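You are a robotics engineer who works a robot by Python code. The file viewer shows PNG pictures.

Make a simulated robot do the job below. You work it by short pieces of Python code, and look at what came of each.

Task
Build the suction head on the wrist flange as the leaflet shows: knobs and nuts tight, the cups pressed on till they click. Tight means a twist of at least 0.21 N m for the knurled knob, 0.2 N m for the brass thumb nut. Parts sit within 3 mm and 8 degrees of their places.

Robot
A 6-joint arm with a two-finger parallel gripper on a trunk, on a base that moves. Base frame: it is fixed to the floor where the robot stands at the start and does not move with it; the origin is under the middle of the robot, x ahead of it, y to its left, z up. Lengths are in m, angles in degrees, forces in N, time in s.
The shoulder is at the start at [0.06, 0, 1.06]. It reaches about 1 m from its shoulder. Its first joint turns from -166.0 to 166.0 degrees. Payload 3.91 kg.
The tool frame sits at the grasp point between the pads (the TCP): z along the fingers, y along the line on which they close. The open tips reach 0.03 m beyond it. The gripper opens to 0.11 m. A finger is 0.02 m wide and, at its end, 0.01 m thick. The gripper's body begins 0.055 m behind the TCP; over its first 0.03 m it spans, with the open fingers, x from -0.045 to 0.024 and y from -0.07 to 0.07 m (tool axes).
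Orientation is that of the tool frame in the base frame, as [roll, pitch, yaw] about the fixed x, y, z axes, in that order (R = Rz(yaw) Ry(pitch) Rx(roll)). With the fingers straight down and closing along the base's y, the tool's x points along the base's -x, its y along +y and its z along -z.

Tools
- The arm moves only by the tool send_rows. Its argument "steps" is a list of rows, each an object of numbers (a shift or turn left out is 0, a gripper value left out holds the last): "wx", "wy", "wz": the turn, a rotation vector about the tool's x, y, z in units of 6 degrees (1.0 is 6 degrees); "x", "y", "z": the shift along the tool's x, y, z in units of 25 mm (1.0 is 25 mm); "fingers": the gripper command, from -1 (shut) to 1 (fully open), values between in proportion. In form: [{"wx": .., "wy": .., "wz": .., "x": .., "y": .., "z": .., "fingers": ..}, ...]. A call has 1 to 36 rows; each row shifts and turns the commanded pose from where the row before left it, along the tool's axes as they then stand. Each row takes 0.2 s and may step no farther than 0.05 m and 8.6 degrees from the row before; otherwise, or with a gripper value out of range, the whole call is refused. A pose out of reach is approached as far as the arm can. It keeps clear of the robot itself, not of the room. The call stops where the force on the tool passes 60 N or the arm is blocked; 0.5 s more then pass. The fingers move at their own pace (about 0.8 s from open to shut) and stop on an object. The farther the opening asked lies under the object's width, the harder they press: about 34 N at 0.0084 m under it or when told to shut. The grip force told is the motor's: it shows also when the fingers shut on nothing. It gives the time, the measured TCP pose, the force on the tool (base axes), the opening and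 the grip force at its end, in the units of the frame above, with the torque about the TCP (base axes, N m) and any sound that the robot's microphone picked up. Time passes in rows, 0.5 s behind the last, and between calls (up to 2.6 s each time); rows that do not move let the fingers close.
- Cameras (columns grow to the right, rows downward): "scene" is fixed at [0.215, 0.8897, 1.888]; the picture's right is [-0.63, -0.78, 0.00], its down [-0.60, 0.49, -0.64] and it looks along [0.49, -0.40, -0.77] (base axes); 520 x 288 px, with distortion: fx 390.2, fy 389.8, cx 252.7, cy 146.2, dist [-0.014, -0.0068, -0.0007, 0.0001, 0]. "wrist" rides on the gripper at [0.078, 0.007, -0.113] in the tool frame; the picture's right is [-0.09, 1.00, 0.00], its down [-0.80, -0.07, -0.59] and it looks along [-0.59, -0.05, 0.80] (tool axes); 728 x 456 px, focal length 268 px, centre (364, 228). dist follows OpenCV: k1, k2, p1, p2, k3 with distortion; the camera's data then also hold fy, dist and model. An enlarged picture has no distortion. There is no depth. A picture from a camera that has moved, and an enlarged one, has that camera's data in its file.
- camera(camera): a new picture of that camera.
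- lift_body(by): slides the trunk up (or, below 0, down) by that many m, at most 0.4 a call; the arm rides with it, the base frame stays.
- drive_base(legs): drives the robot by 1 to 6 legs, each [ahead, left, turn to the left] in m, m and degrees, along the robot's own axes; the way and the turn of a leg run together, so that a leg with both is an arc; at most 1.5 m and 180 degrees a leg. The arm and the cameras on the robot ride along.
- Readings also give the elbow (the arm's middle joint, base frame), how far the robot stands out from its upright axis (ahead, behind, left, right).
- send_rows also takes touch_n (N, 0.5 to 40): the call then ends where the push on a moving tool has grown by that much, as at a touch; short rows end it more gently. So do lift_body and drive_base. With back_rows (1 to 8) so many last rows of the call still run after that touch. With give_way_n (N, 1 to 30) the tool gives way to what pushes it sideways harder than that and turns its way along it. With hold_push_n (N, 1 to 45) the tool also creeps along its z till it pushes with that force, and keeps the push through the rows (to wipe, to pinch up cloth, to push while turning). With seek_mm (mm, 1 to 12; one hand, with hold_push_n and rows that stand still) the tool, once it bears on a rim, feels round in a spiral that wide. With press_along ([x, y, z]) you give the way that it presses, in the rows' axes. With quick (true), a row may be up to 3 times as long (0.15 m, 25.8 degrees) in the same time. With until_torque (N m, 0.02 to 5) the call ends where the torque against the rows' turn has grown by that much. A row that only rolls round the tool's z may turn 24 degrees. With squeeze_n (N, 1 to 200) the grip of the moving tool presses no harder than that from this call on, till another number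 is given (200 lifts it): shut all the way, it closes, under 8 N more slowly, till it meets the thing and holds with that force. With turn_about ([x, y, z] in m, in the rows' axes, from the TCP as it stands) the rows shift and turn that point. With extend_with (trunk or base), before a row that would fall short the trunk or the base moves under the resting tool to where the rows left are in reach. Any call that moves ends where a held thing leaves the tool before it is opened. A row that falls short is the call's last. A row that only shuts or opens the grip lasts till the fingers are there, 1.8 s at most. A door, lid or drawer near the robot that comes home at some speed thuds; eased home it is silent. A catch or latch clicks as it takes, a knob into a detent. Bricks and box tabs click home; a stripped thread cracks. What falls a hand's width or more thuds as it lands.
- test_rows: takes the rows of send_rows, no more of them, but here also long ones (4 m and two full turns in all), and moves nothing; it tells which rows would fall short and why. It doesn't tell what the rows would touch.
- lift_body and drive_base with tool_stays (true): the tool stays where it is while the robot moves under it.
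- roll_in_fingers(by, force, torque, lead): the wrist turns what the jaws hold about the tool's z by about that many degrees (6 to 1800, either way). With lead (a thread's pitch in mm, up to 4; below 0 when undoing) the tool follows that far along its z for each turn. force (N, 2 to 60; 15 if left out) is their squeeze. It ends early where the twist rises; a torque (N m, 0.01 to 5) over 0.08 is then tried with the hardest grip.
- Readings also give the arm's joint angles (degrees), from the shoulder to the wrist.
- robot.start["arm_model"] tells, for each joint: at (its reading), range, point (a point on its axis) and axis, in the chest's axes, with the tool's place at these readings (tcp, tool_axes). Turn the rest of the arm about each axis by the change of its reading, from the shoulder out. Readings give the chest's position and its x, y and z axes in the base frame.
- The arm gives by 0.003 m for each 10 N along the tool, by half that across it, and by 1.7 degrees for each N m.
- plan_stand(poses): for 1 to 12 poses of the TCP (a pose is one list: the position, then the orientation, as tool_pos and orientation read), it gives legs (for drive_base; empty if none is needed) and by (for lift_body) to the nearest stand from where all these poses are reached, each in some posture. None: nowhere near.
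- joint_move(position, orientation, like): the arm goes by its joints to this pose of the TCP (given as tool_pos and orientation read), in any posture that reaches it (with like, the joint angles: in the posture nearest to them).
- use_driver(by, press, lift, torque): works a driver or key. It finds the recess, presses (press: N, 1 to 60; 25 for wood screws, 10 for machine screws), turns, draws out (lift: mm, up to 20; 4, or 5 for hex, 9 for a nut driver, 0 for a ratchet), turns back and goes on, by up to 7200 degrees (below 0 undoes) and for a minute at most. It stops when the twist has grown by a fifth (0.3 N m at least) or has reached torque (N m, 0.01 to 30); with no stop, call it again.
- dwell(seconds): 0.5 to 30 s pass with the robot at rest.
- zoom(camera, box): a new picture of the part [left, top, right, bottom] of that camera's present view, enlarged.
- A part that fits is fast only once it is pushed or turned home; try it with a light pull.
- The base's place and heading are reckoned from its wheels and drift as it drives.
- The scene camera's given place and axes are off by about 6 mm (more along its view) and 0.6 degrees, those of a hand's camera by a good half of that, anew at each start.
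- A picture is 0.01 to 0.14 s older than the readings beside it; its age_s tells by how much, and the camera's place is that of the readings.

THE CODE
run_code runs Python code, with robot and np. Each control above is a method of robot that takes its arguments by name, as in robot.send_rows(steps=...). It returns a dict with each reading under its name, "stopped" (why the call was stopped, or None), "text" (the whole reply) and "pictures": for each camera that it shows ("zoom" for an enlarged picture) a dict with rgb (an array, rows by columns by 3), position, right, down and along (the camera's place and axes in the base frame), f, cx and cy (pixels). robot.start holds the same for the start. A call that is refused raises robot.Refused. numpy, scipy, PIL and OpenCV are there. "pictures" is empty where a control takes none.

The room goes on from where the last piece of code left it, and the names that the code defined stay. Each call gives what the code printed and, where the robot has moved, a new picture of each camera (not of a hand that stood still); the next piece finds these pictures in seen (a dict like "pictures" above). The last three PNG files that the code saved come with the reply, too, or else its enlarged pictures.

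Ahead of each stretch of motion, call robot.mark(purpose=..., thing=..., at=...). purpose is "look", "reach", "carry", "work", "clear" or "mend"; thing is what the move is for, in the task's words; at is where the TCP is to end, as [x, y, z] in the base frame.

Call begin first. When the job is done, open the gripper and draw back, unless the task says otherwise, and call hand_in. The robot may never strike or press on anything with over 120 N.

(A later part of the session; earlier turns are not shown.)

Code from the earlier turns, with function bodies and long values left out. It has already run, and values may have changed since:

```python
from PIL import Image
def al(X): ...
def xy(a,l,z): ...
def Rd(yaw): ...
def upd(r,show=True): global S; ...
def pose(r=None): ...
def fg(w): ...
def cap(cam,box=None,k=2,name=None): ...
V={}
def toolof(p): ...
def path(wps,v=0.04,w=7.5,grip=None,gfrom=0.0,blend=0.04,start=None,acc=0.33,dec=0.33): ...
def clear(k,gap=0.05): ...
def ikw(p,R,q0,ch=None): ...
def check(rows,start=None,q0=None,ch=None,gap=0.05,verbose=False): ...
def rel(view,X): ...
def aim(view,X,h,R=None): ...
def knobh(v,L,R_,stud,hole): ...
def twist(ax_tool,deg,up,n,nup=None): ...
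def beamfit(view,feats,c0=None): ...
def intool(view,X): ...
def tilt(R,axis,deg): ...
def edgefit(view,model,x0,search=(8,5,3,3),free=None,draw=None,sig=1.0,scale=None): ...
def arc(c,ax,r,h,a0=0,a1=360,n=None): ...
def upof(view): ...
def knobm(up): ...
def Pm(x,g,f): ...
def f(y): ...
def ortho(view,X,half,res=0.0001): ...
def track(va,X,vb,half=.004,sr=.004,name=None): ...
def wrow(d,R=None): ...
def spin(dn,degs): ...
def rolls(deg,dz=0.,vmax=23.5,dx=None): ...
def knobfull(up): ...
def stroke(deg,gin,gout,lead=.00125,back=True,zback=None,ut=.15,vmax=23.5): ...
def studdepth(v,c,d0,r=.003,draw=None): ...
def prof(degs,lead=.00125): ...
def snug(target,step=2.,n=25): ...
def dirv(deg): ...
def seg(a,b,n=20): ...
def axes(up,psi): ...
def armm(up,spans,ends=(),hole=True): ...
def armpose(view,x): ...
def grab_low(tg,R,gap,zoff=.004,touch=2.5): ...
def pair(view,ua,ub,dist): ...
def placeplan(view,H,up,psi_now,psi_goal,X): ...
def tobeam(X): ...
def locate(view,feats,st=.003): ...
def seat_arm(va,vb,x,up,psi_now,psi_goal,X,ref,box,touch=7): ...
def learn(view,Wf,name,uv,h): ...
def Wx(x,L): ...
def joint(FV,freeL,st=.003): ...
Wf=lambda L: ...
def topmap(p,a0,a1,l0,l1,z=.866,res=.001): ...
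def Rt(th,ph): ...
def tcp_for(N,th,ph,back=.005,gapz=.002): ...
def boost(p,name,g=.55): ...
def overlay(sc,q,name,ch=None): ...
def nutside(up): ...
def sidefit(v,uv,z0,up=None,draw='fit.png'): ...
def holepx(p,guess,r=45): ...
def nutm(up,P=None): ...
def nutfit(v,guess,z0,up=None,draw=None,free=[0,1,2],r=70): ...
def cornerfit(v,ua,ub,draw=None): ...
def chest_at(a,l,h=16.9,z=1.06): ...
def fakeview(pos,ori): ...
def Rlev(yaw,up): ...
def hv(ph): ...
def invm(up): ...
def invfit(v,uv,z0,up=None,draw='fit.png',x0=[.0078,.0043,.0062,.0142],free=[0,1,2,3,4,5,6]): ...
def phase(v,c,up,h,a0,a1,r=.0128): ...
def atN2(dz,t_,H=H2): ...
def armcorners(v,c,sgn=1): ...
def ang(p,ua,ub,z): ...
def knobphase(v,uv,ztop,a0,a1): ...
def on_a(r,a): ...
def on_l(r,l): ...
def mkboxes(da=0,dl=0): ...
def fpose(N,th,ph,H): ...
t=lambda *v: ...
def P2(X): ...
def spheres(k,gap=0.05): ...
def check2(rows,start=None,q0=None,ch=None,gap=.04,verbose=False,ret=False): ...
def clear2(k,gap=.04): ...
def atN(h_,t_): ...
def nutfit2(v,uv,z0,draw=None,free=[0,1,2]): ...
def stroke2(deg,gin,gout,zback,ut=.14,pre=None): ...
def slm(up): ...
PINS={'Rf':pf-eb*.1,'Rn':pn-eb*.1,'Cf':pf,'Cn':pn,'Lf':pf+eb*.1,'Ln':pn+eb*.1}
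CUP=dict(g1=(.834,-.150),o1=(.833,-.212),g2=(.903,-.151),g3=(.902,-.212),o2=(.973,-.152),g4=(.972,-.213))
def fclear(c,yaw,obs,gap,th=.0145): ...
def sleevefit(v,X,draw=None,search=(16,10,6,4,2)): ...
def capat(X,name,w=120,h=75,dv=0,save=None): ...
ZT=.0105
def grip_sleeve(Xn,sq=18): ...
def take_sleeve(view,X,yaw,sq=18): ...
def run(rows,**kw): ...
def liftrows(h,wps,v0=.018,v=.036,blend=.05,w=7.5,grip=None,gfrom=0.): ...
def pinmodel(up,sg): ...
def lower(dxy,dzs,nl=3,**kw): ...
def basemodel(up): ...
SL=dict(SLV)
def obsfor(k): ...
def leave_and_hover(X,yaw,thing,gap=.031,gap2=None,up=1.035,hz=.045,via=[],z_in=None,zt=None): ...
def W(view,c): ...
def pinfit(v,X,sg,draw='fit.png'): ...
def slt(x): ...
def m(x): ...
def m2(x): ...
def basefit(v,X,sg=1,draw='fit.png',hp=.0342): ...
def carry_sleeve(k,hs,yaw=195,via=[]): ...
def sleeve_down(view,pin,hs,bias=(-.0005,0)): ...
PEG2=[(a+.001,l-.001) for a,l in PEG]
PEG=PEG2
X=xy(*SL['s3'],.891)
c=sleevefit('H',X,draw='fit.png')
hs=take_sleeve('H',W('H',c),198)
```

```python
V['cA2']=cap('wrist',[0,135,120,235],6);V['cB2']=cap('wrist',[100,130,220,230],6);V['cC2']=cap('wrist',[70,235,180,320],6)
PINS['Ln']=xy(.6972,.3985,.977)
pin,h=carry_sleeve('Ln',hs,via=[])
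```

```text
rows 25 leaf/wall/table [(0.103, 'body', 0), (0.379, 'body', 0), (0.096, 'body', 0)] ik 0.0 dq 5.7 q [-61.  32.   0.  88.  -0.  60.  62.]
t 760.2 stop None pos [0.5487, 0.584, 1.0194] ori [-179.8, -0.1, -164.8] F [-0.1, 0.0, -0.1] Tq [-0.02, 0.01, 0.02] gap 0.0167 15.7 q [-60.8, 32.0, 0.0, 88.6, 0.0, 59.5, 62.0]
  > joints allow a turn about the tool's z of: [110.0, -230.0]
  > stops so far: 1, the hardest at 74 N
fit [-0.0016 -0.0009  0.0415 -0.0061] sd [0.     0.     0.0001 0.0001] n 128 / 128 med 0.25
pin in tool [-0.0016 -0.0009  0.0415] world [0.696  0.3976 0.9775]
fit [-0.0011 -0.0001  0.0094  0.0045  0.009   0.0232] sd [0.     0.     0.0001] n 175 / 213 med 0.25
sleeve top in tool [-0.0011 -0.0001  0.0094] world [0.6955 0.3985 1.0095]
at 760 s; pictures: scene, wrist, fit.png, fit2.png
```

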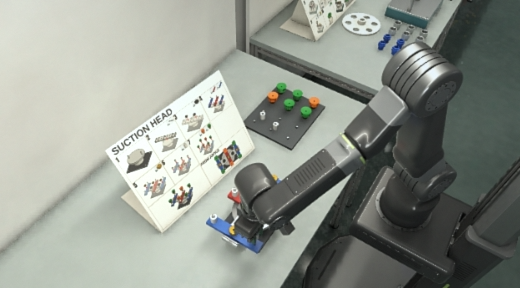

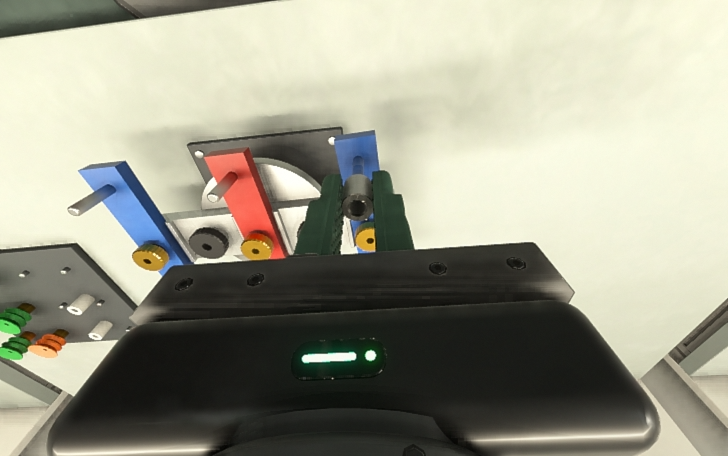

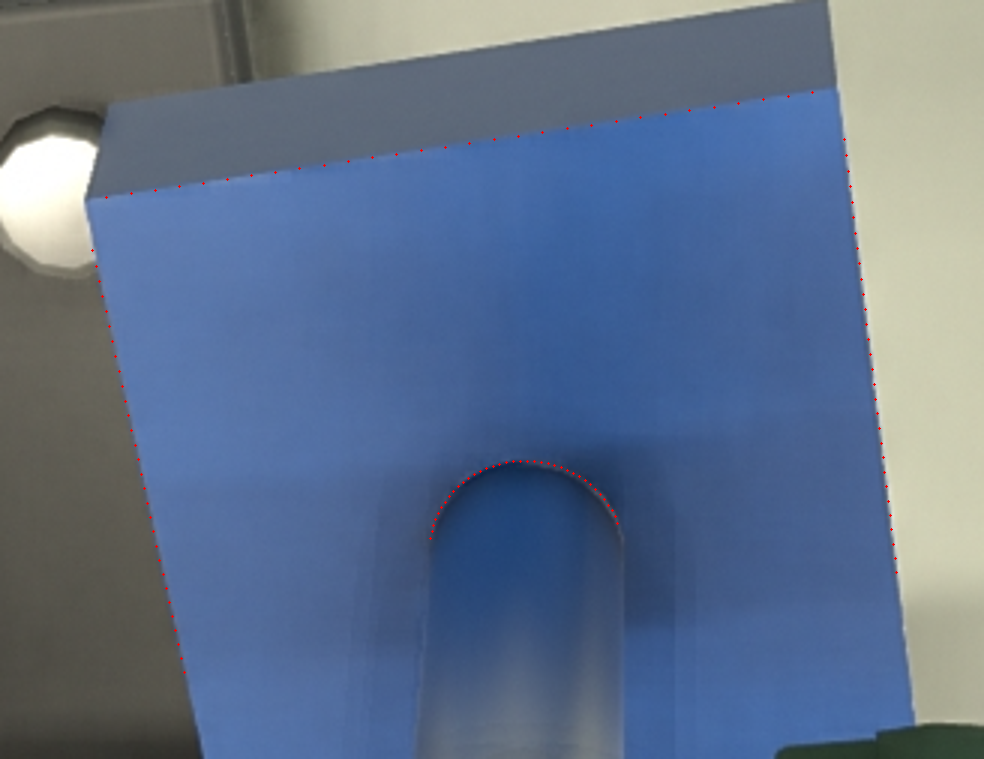

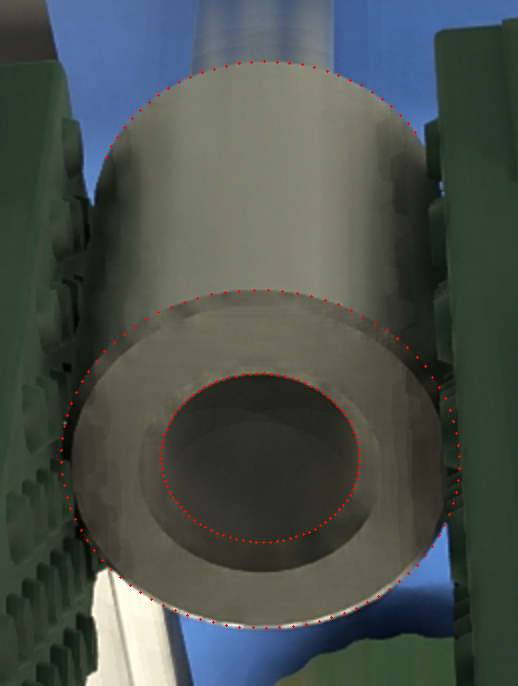

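```python
r=sleeve_down('H',pin,(h+hs)/2,bias=(-.0007,0))
```

```text
delta [-0.     -0.0009 -0.0083]
t 764.2 stop stopped in row 16: the force on the tool changed by as much as was asked; the commanded pose now lies on the row's line, as far along as the tool got pos [0.5496, 0.583, 0.9765] ori [-179.8, 0.0, -165.2] F [-2.5, -1.5, 2.7] Tq [0.03, 0.07, -0.03] gap 0.0167 15.4 q [-60.6, 36.0, 0.0, 90.9, 0.0, 53.2, 62.2]
  > joints allow a turn about the tool's z of: [110.0, -230.0]
  > stops so far: 1, the hardest at 74 N
  > stopped in row 16: the force on the tool changed by as much as was asked; the commanded pose now lies on the row's line, as far along as the tool got
went 0.04290000000000005 expected 0.0423490933723514
at 764 s; pictures: scene, wrist, d.png
```

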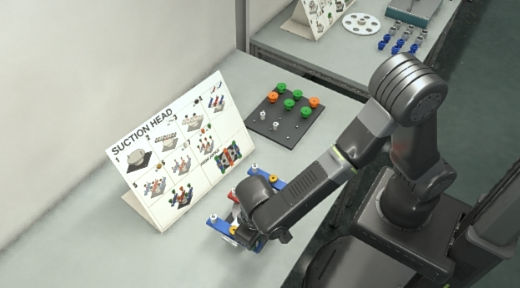

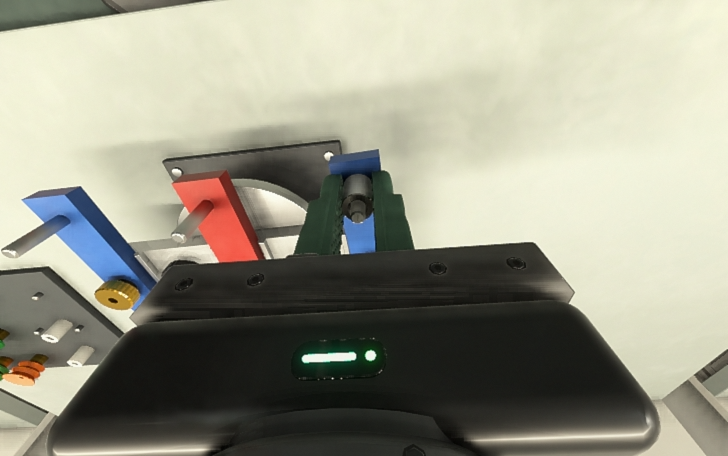

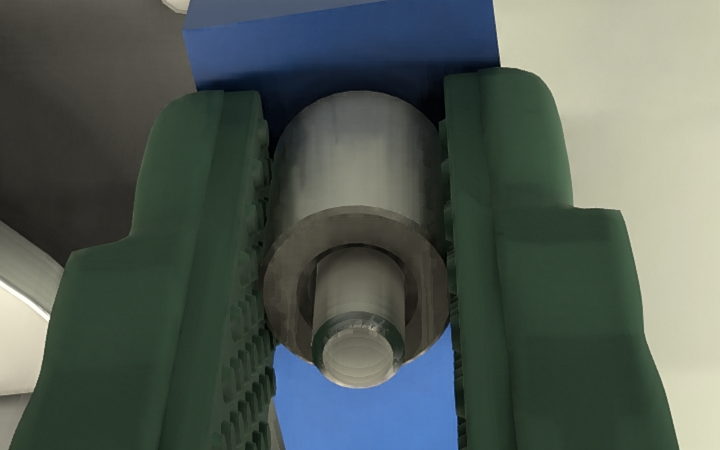

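```python
PINS['Ln']=np.array([.5497,.5830,.9770])
del SL['s3']
SL['s5']=(.8968,-.0436);SL['s6']=(.9615,-.0612)
for k in SL:
    print(k,[(y,round(1000*fclear(np.array(SL[k]),y,obsfor(k),.031))) for y in range(130,300,10)])
X=xy(*SL['s5'],.891)
r=leave_and_hover(X,246,('white sleeve','white sleeve'),via=[],hz=.048,z_in=1.0)
capat(X,'H',dv=0,save='h.png')
c=sleevefit('H',X,draw='fit.png')
```

```text
s5 [(130, -1), (140, -3), (150, -3), (160, -3), (170, -3), (180, -3), (190, -3), (200, -2), (210, 0), (220, 3), (230, 6), (240, 9), (250, 12), (260, 14), (270, 11), (280, 8), (290, 5)]
s6 [(130, 11), (140, 7), (150, 2), (160, 1), (170, 2), (180, 2), (190, 1), (200, -2), (210, -2), (220, -2), (230, -2), (240, -2), (250, 3), (260, 7), (270, 11), (280, 14), (290, 17)]
gap 0.0316 [0.2, -1.0, 2.0]
rows 18 leaf/wall/table [(0.091, 'body', 17), (0.335, 'body', 15), (0.141, 'upper', 0)] ik 0.0 dq 9.6 q [ -0.  41.   0.  88.   0.  51. -49.]
t 769.7 stop None pos [0.8707, 0.2172, 0.9487] ori [179.9, 0.2, -113.9] F [0.1, 0.3, 0.7] Tq [0.03, 0.0, -0.01] gap 0.0317 0.0 q [-0.2, 40.7, 0.0, 88.5, 0.3, 50.7, -49.7]
  > joints allow a turn about the tool's z of: [220.0, -120.0]
  > stops so far: 1, the hardest at 74 N
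fit [-0.0012  0.0006  0.0568  0.0045  0.009   0.0232] sd [0.     0.     0.0001] n 212 / 213 med 0.25
sleeve top in tool [-0.0012  0.0006  0.0568] world [ 0.8953 -0.0439  0.8902]
at 770 s; pictures: scene, wrist, h.png, fit.png
```

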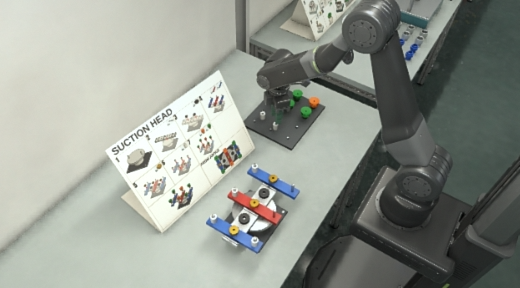

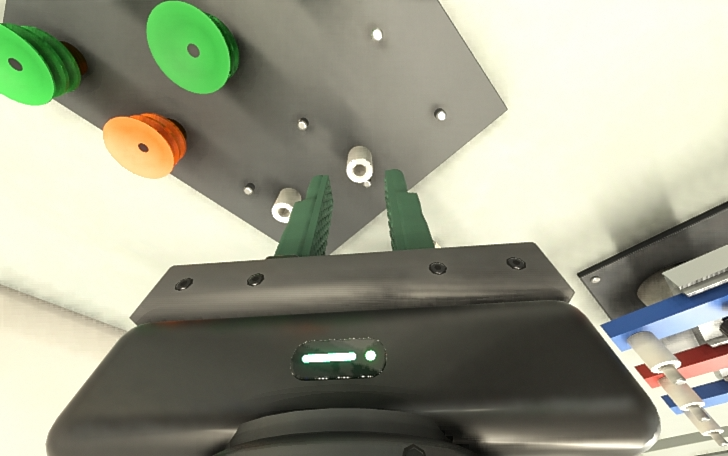

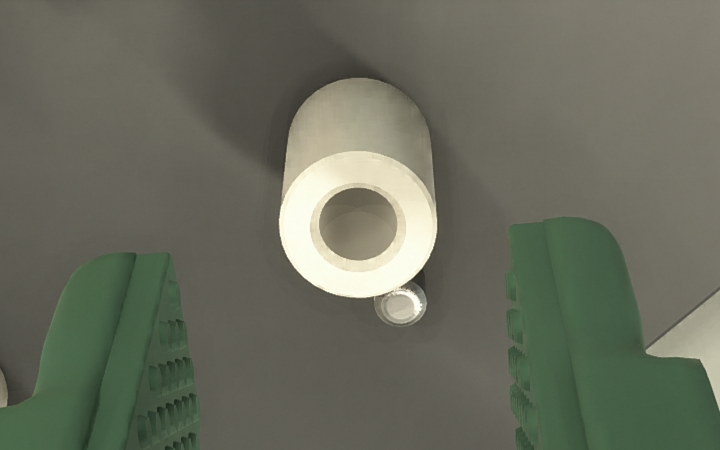

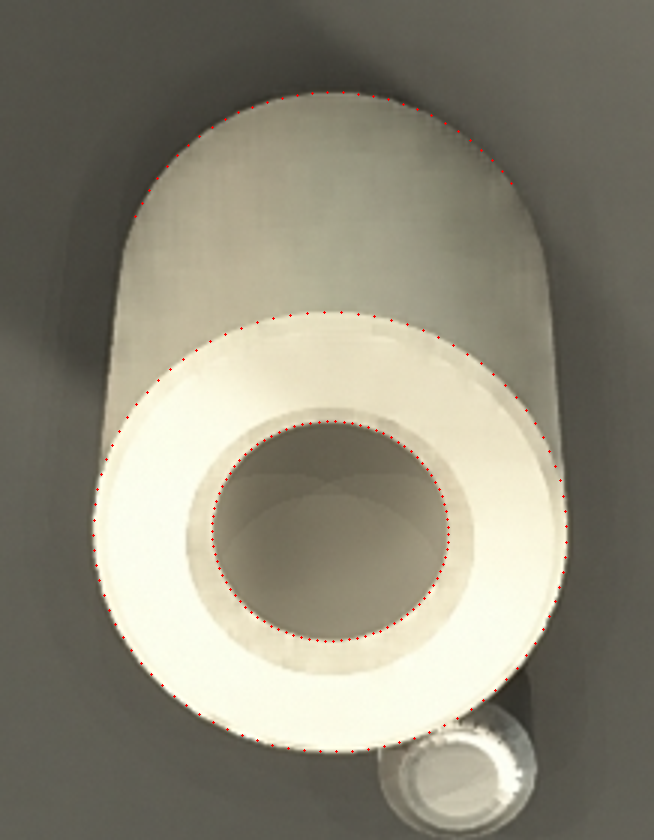

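```python
V['cD']=cap('wrist',[135,0,255,100],6);V['cE']=cap('wrist',[90,105,205,185],6);V['cF']=cap('wrist',[0,15,100,115],6)
hs=take_sleeve('H',W('H',c),246)
```

```text
t 771.2 stop None pos [0.8728, 0.2208, 0.9041] ori [-179.8, 0.0, -113.9] F [-0.2, -0.2, -0.6] Tq [0.02, 0.02, 0.01] gap 0.0317 0.1 q [-0.7, 45.4, 0.0, 89.5, -0.2, 44.8, -48.8]
  > joints allow a turn about the tool's z of: [220.0, -120.0]
  > stops so far: 1, the hardest at 74 N
fit [0.0017 0.0008 0.0122 0.0045 0.009  0.0232] sd [0. 0. 0.] n 211 / 213 med 0.25
sleeve top in tool [0.0017 0.0008 0.0122] world [ 0.8971 -0.0431  0.8903]
t 772.5 stop None pos [0.8702, 0.2192, 0.9043] ori [-179.9, -0.1, -113.9] F [0.8, 0.4, -0.5] Tq [-0.02, 0.02, -0.01] gap 0.0166 16.0 q [-0.6, 45.3, 0.0, 89.7, -0.2, 45.0, -49.0]
  > joints allow a turn about the tool's z of: [220.0, -120.0]
  > stops so far: 1, the hardest at 74 N
fit [ 0.0005 -0.0001  0.0119  0.0045  0.009   0.0232] sd [0.     0.     0.0001] n 176 / 213 med 0.29
sleeve top in tool [ 0.0005 -0.0001  0.0119] world [ 0.8953 -0.0444  0.892 ]
at 773 s; pictures: scene, wrist, n3.png, fit.png
```

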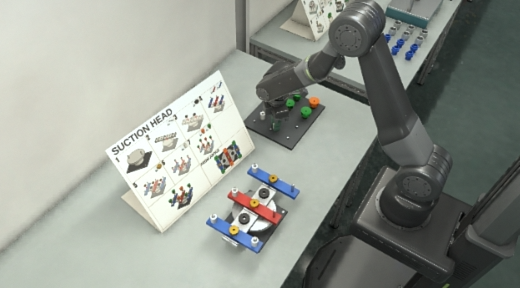

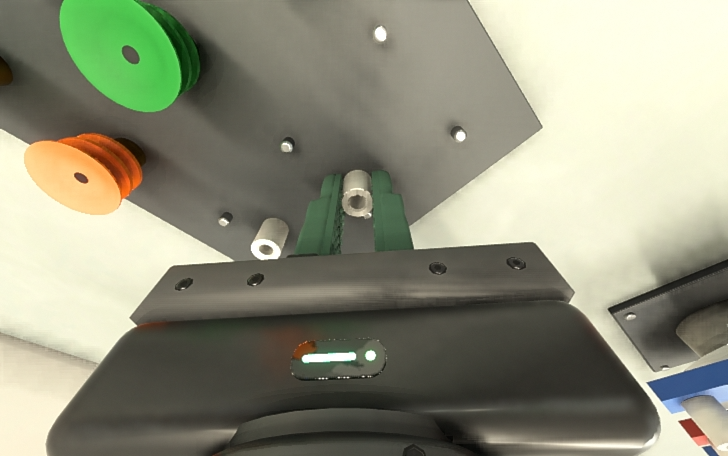

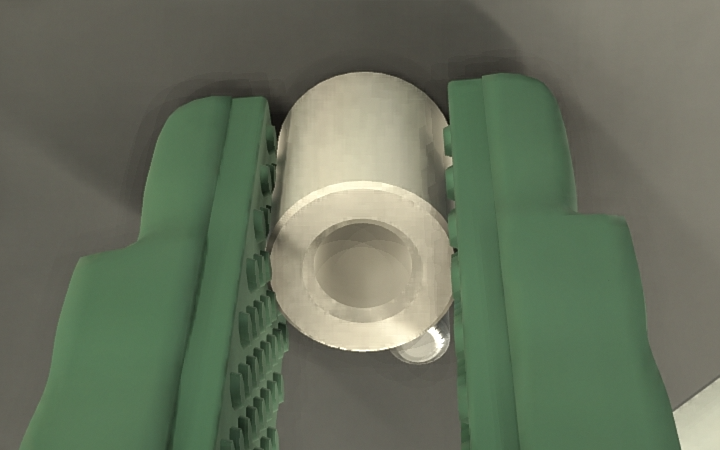

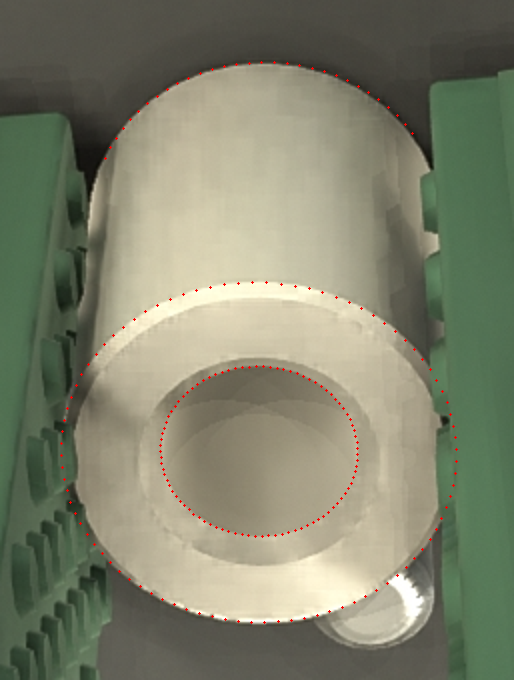

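```python
V['cD2']=cap('wrist',[50,0,205,120],6);V['cE2']=cap('wrist',[20,125,150,220],6)
PINS['Cn']=xy(.6970,.2995,.977)
pin,h=carry_sleeve('Cn',hs,via=[],yaw=198)
```

```text
rows 22 leaf/wall/table [(0.077, 'body', 0), (0.336, 'body', 0), (0.1, 'body', 0)] ik 0.0 dq 10.6 q [-53.  24.   0. 101.  -0.  55.  52.]
t 777.9 stop None pos [0.5813, 0.4909, 1.0172] ori [179.7, 0.2, -161.8] F [0.7, -0.8, 0.3] Tq [-0.01, -0.05, 0.02] gap 0.0165 16.1 q [-53.1, 24.5, 0.0, 100.8, 0.2, 54.4, 51.3]
  > joints allow a turn about the tool's z of: [120.0, -220.0]
  > stops so far: 1, the hardest at 74 N
fit [ 0.0011 -0.0002  0.041   0.002 ] sd [0.0001 0.     0.0002 0.0002] n 128 / 128 med 0.49
pin in tool [ 0.0011 -0.0002  0.041 ] world [0.6968 0.3003 0.9787]
fit [-0.0003 -0.0001  0.0153  0.0045  0.009   0.0232] sd [0.0001 0.     0.0001] n 178 / 213 med 0.5
sleeve top in tool [-0.0003 -0.0001  0.0153] world [0.6981 0.3002 1.0045]
at 778 s; pictures: scene, wrist, fit.png, fit2.png
```

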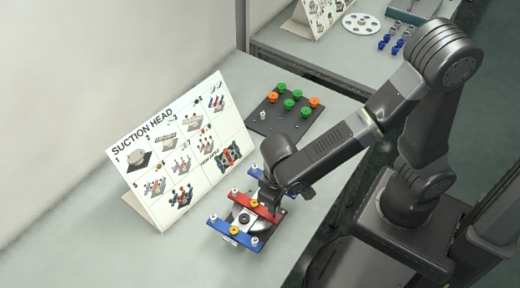

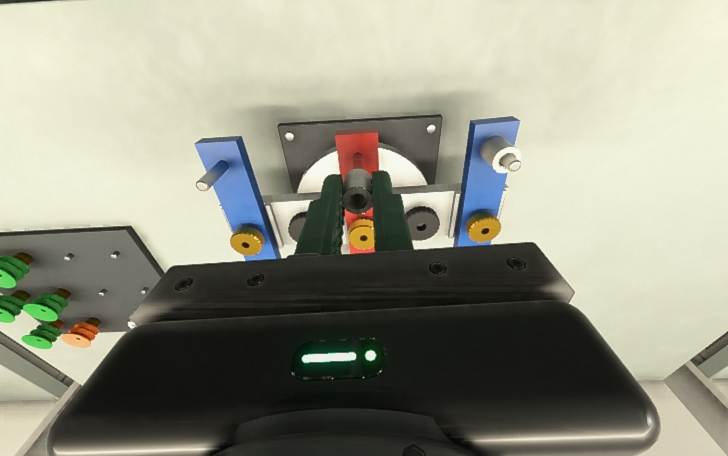

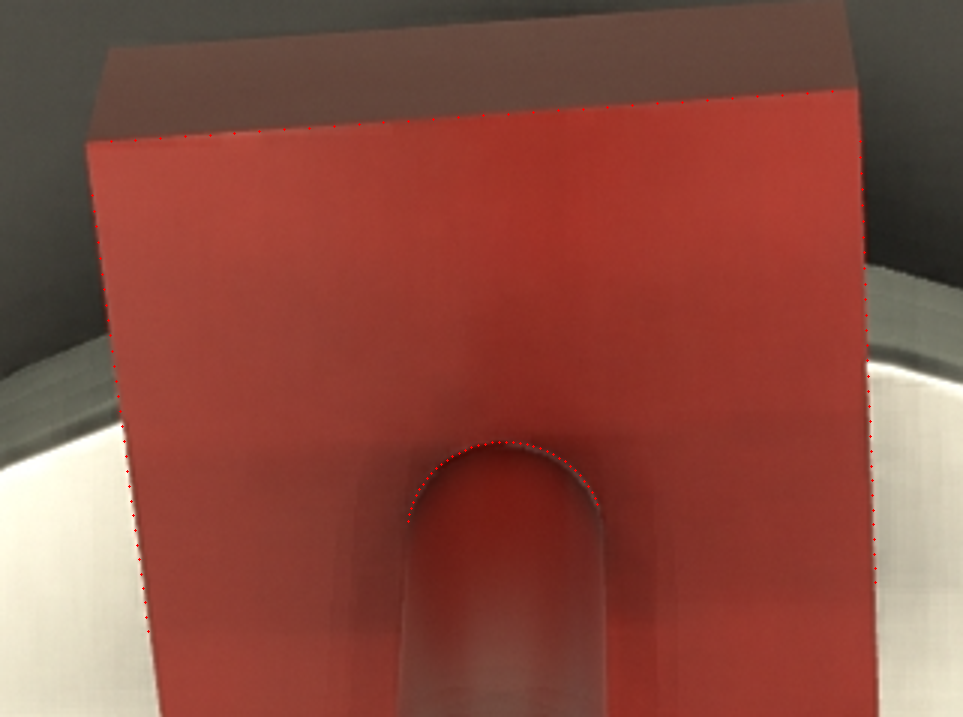

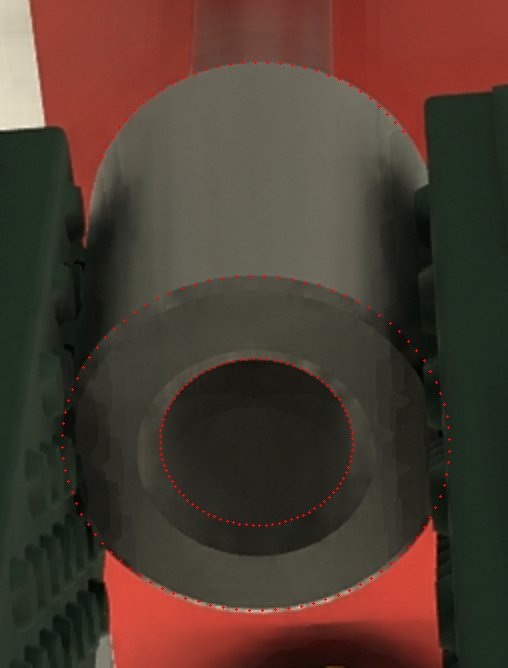

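```python
def sleeve_down(view,pin,hs,bias=(-.0007,0)):
    tp,tR=toolof(V[view]);d=tR@(pin-hs)+[0,0,.024]+xy(*bias,0);gap=-d[2];print('delta',al(d))
    z0=pose()[0][2]
    n=max(2,int(np.ceil((gap-.002)/.003)));dz=[max(0,gap-.002)/n]*n+[.0015]*4+[.003]+[.005]*5+[.002]*3
    r=lower(d,dz,nl=2,touch_n=10)
    print('went',z0-r['tool_pos'][2],'expected',gap+.034)
    capat(pose()[0]+[0,0,-.02],'D',save='d.png')
    return r
r=sleeve_down('H',np.array([.0008,-.0002,.0417]),h+[.0003,0,-.0006],bias=(-.0007,0))
```

```text
delta [-0.0014  0.0001 -0.003 ]
t 781.8 stop stopped in row 15: the force on the tool changed by as much as was asked; the commanded pose now lies on the row's line, as far along as the tool got pos [0.5793, 0.491, 0.9811] ori [179.7, 0.1, -161.8] F [-0.4, 1.5, 2.1] Tq [0.0, 0.02, -0.02] gap 0.0165 16.0 q [-53.3, 28.3, 0.0, 103.2, 0.3, 48.2, 51.4]
  > joints allow a turn about the tool's z of: [120.0, -220.0]
  > stops so far: 1, the hardest at 74 N
  > stopped in row 15: the force on the tool changed by as much as was asked; the commanded pose now lies on the row's line, as far along as the tool got
went 0.03610000000000013 expected 0.03702702254638633
at 782 s; pictures: scene, wrist, d.png
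```

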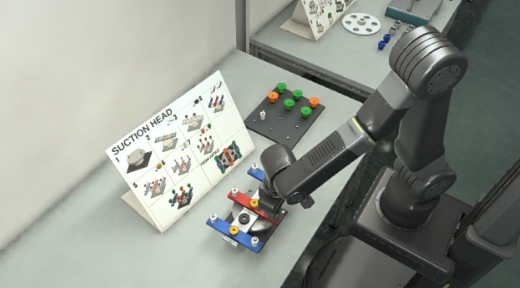

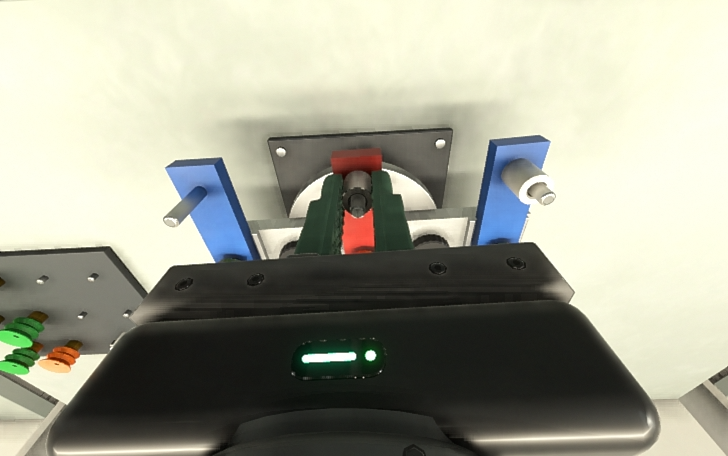

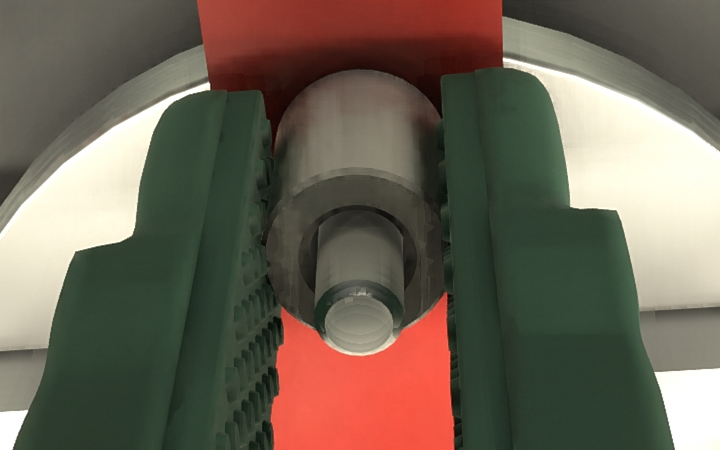

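```python
PINS['Cn']=np.array([.5795,.4905,.9770])
del SL['s5']
X=xy(*SL['s6'],.891)
p,R=pose();rows=path([([p[0],p[1],1.047],R),(xy(.86,-.02,1.03),Rd(255)),([X[0],X[1],.99],Rd(272)),(X+[0,0,.0585],None)],v=.04,blend=.022)
check(rows,gap=.031);print(robot.test_rows(steps=rows)['text'])
def leave(gap,thing,up=1.035):
    p,R=pose()
    robot.mark(purpose='clear',thing=thing,at=[float(p[0]),float(p[1]),up])
    r=upd(robot.send_rows(steps=[{'fingers':fg(gap)}]),show=False);print('gap',r['finger_gap'],r['wrist_force'])
    assert r['finger_gap']>gap-.003
leave(.031,'white sleeve')
robot.mark(purpose='reach',thing='white sleeve',at=[float(c) for c in X+[0,0,ZT]])
r=run(rows)
capat(X,'H',dv=0,save='h.png')
c=sleevefit('H',X,draw='fit.png')
```

```text
rows 18 leaf/wall/table [(0.068, 'wrist', 17), (0.267, 'body', 16), (0.141, 'upper', 0)] ik 0.0 dq 11.6 q [  2.  47.   0.  75.   0.  58. -77.]
every row is in reach
gap 0.0313 [0.2, 0.1, 0.2]
t 787.2 stop None pos [0.9363, 0.2191, 0.9511] ori [-180.0, -0.2, -88.1] F [1.2, 0.4, 0.6] Tq [-0.02, 0.0, 0.01] gap 0.0313 0.1 q [1.5, 46.7, 0.0, 75.7, -0.2, 57.5, -76.8]
  > joints allow a turn about the tool's z of: [250.0, -90.0]
  > stops so far: 1, the hardest at 74 N
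fit [-0.0041 -0.0005  0.0592  0.0045  0.009   0.0232] sd [0.     0.     0.0001] n 213 / 213 med 0.25
sleeve top in tool [-0.0041 -0.0005  0.0592] world [ 0.9623 -0.0599  0.8925]
at 787 s; pictures: scene, wrist, h.png, fit.png
```

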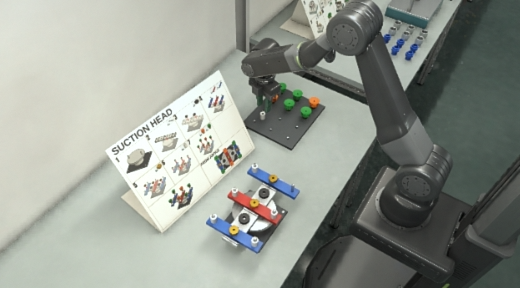

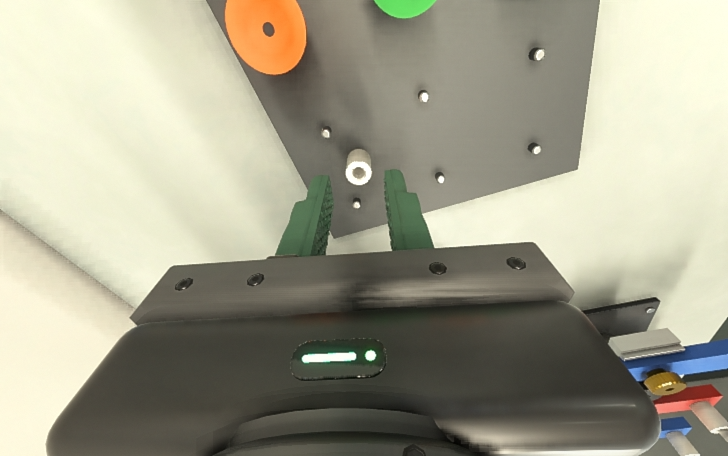

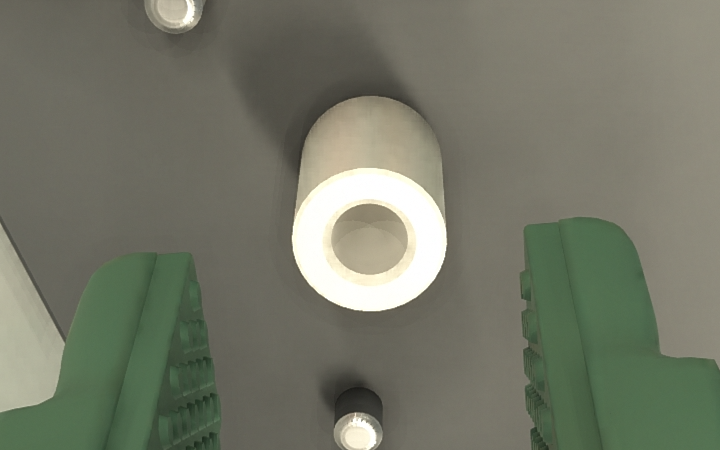

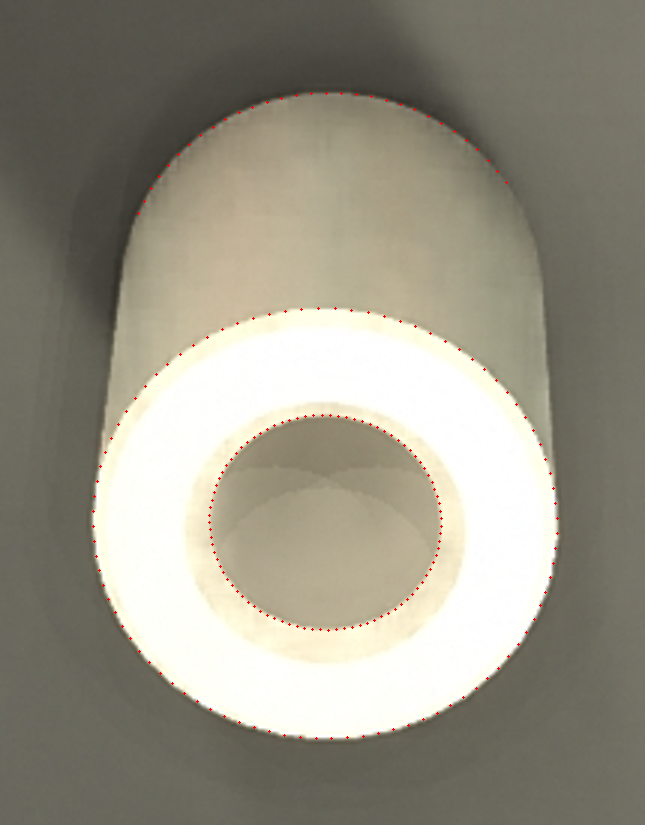

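```python
hs=take_sleeve('H',W('H',c)-[0,0,.001],272)
V['sc1']=cap('scene',[240,75,330,150],6,'b.png')
```

```text
t 788.8 stop None pos [0.9379, 0.2212, 0.9015] ori [-179.9, 0.2, -88.1] F [-0.4, -0.9, 0.1] Tq [0.0, -0.03, 0.02] gap 0.0313 0.0 q [1.4, 51.3, 0.0, 76.8, 0.1, 51.7, -76.9]
  > joints allow a turn about the tool's z of: [250.0, -90.0]
  > stops so far: 1, the hardest at 74 N
fit [-0.0014 -0.0001  0.0104  0.0045  0.009   0.0232] sd [0. 0. 0.] n 211 / 213 med 0.25
sleeve top in tool [-0.0014 -0.0001  0.0104] world [ 0.9626 -0.0614  0.8916]
t 790.2 stop None pos [0.9379, 0.2208, 0.902] ori [179.8, 0.2, -88.1] F [-0.1, -0.4, -0.1] Tq [0.01, -0.04, 0.02] gap 0.017 15.9 q [1.4, 51.3, 0.0, 76.7, 0.2, 52.0, -77.0]
  > mean force: [-0.06, 0.11, 0.22]
  > joints allow a turn about the tool's z of: [250.0, -90.0]
  > stops so far: 1, the hardest at 74 N
fit [-0.0017 -0.      0.01    0.0045  0.009   0.0232] sd [0.     0.     0.0001] n 177 / 213 med 0.25
sleeve top in tool [-0.0017 -0.      0.01  ] world [ 0.9623 -0.0613  0.893 ]
at 790 s; pictures: scene, wrist, n3.png, fit.png, b.png
```

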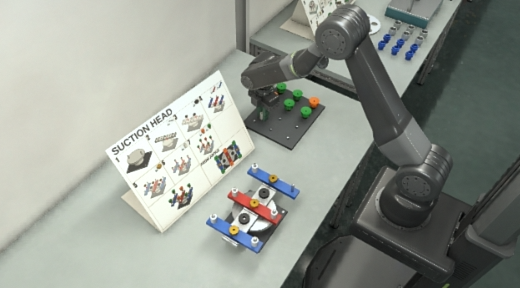

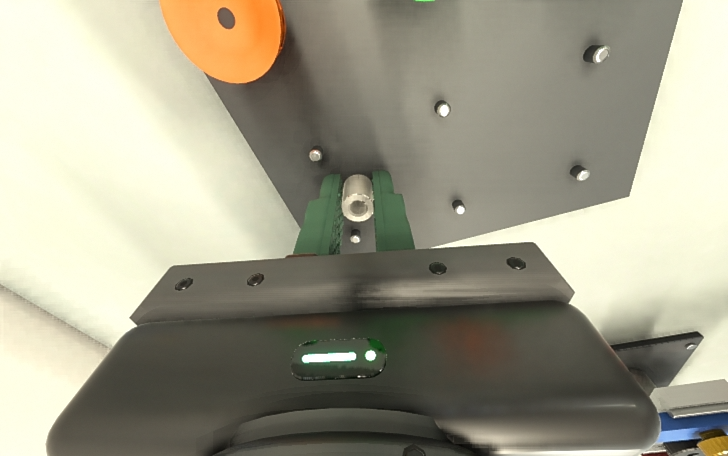

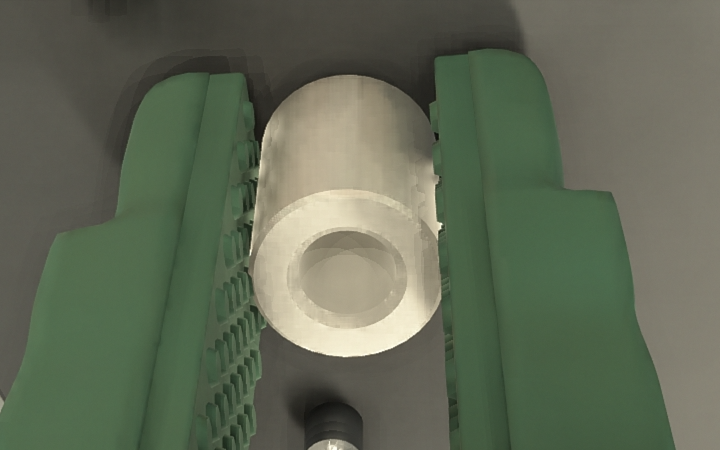

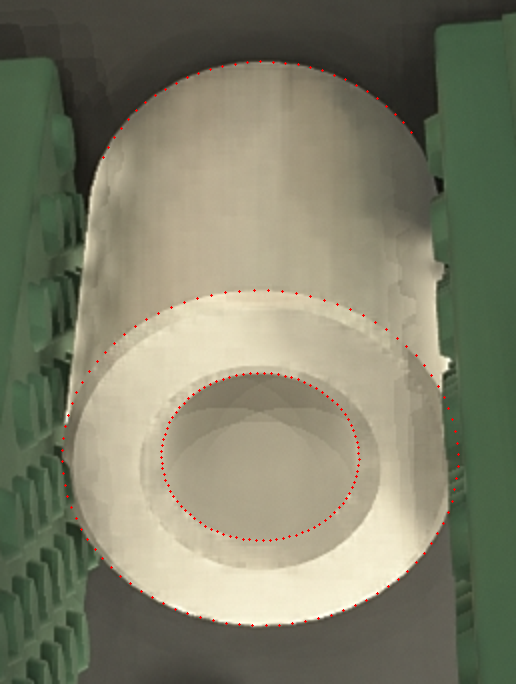

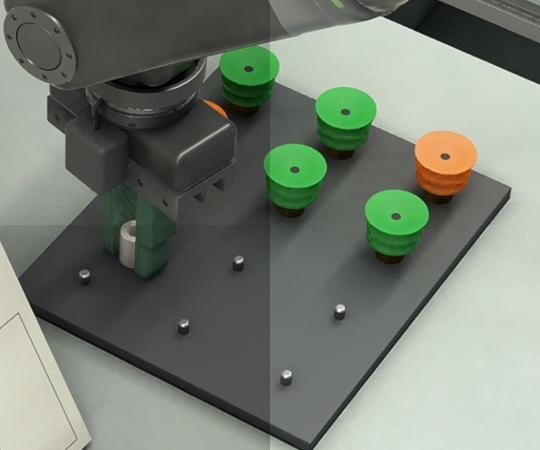

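```python
P=PINS['Rn']=xy(.6972,.2002,.977);R=Rd(198);hov=P+[0,0,.0345+.011]-R@[hs[0],hs[1],0];p,_=pose()
rows=liftrows(.05,[([p[0],p[1],1.0],None),(xy(.86,-.01,1.05),Rd(250)),([hov[0],hov[1],1.06],R),(hov,None)],blend=.05,v=.036)
rows=rows[:-1]+[{a:b*f for a,b in rows[-1].items()} for f in (.65,.35)]
check(rows,gap=.018);t=robot.test_rows(steps=rows);assert 'every row is in reach' in t['text'],t['text']
robot.mark(purpose='carry',thing='white sleeve',at=[float(x) for x in P+[0,0,.001]])
r=run(rows);assert not r['stopped']
capat(P,'H',w=120,h=75,dv=-20)
pin=basefit('H',P,-1)
capat(W('H',hs),'H2',dv=-8);h=sleevefit('H2',W('H',hs),draw='fit2.png')
```

```text
rows 22 leaf/wall/table [(0.05, 'wrist', 0), (0.266, 'body', 0), (0.098, 'body', 0)] ik 0.0 dq 12.7 q [-43.  17.   0. 110.  -0.  52.  42.]
t 795.7 stop None pos [0.6067, 0.3952, 1.0197] ori [-179.8, 0.1, -161.9] F [-0.5, 0.7, -0.1] Tq [-0.02, 0.02, 0.01] gap 0.017 15.6 q [-43.5, 17.5, 0.0, 110.6, -0.3, 51.9, 41.9]
  > joints allow a turn about the tool's z of: [130.0, -210.0]
  > stops so far: 1, the hardest at 74 N
fit [-0.0017 -0.003   0.0422  0.0027] sd [0.     0.     0.0001 0.0001] n 128 / 128 med 0.25
pin in tool [-0.0017 -0.003   0.0422] world [0.6956 0.1987 0.9788]
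fit [-0.0019 -0.0001  0.0102  0.0045  0.009   0.0232] sd [0.0001 0.     0.0001] n 169 / 213 med 0.4
sleeve top in tool [-0.0019 -0.0001  0.0102] world [0.6956 0.2017 1.0109]
at 796 s; pictures: scene, wrist, fit.png, fit2.png
```

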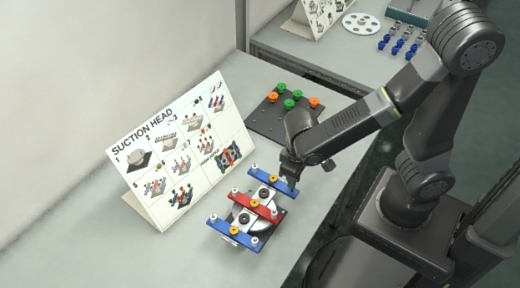

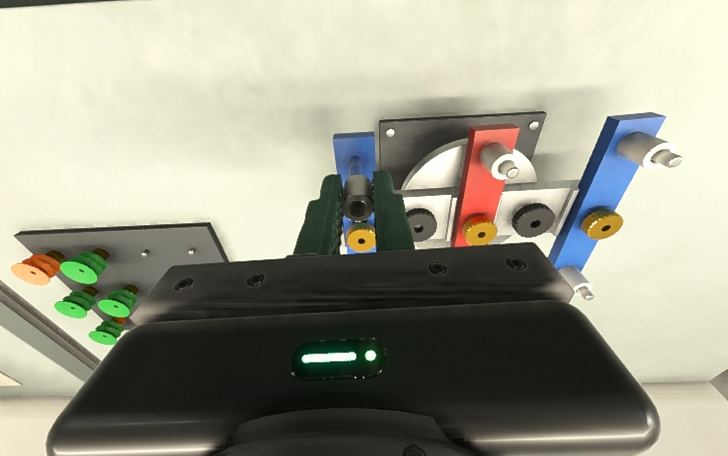

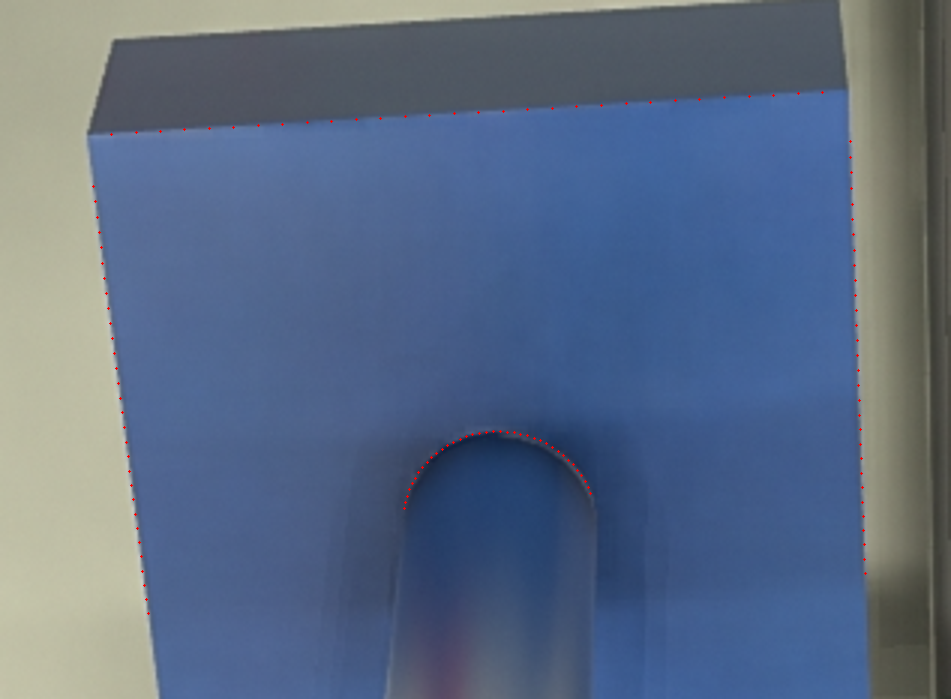

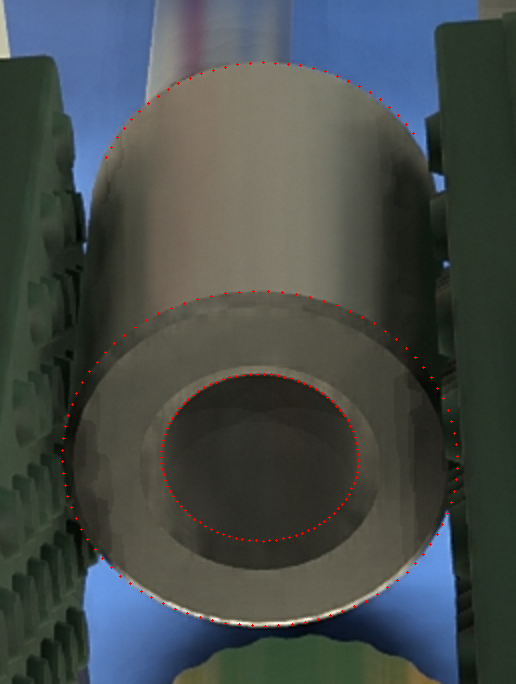

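```python
r=sleeve_down('H',pin,(h+hs)/2,bias=(-.0007,0))
V['leaf']=cap('scene',[175,120,250,185],6,'b.png')
```

```text
delta [-0.0007 -0.003  -0.0081]
t 799.6 stop stopped in row 16: the force on the tool changed by as much as was asked; the commanded pose now lies on the row's line, as far along as the tool got pos [0.6073, 0.3935, 0.9777] ori [-179.9, 0.2, -162.0] F [0.7, 1.3, 1.2] Tq [0.06, 0.02, -0.01] gap 0.017 16.0 q [-43.0, 22.6, 0.0, 113.6, -0.2, 43.7, 41.4]
  > joints allow a turn about the tool's z of: [130.0, -210.0]
  > stops so far: 1, the hardest at 74 N
  > stopped in row 16: the force on the tool changed by as much as was asked; the commanded pose now lies on the row's line, as far along as the tool got
went 0.04200000000000004 expected 0.04212237926620363
at 800 s; pictures: scene, wrist, d.png, b.png
```

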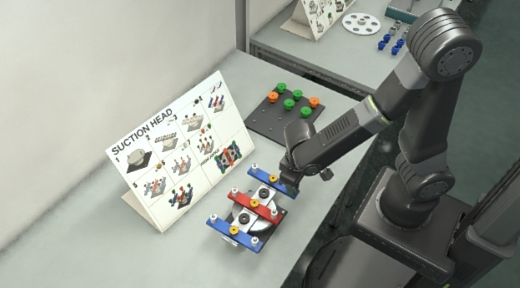

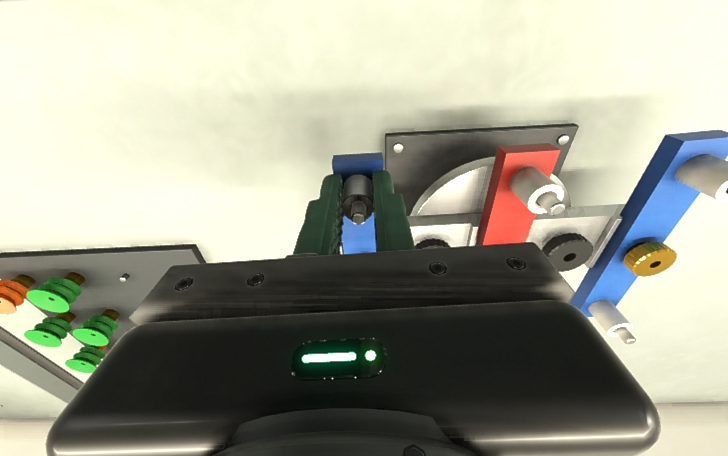

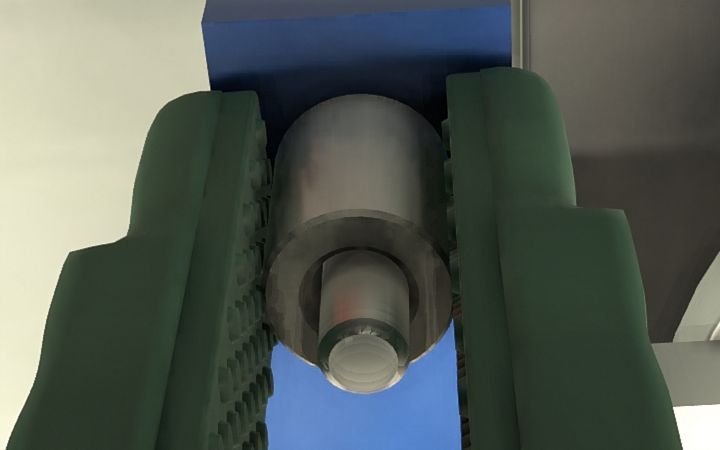

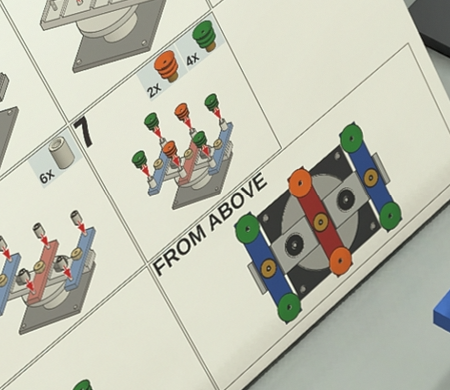

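```python
PINS['Rn']=np.array([.6088,.3938,.9770])
V['cS']=cap('wrist',[10,270,130,375],6,'cS.png')
def wfit(views,x0,model,free,search=(14,8,5,3)):
    pass
def rimfit(v,X,r0=.02,draw=None,a0=0,a1=360,free=(0,1,2)):
    up=upof(v);c0=intool(v,X)
    x=edgefit(v,lambda x:[arc(x[:3],up,x[3],0,a0,a1)],[*c0,r0],search=(25,14,8,5,3),free=list(free),draw=draw)
    return W(v,x[:3]),x
for v,k in [('cA','o1'),('cB','g1'),('cA2','o1'),('cB2','g1')]:
    Xc,x=rimfit(v,xy(*CUP[k],.902),draw='f_%s.png'%v);print(v,al(Xc),al(toolof(V[v])[0]))
Image.fromarray(np.concatenate([V['cA2']['rgb'],V['cB2']['rgb']],1)).save('cAB.png')
```

```text
fit [ 0.0253 -0.1595  0.0513  0.02  ] sd [0.     0.0001 0.0001] n 89 / 91 med 0.31
cA [ 0.8356 -0.2201  0.8956] [ 0.8574 -0.0603  0.9478]
fit [ 0.0235 -0.0941  0.0514  0.02  ] sd [0. 0. 0.] n 91 / 91 med 0.27
cB [ 0.8362 -0.1546  0.8958] [ 0.8574 -0.0603  0.9478]
fit [ 0.0273 -0.1561 -0.0004  0.02  ] sd [0.0001 0.0003 0.0002] n 38 / 91 med 0.67
cA2 [ 0.8344 -0.215   0.9016] [ 0.8576 -0.0583  0.9011]
fit [ 0.0226 -0.0964  0.0033  0.02  ] sd [0. 0. 0.] n 91 / 91 med 0.27
cB2 [ 0.8375 -0.1553  0.8979] [ 0.8576 -0.0583  0.9011]
at 800 s; pictures: f_cA2.png, f_cB2.png, cAB.png
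```

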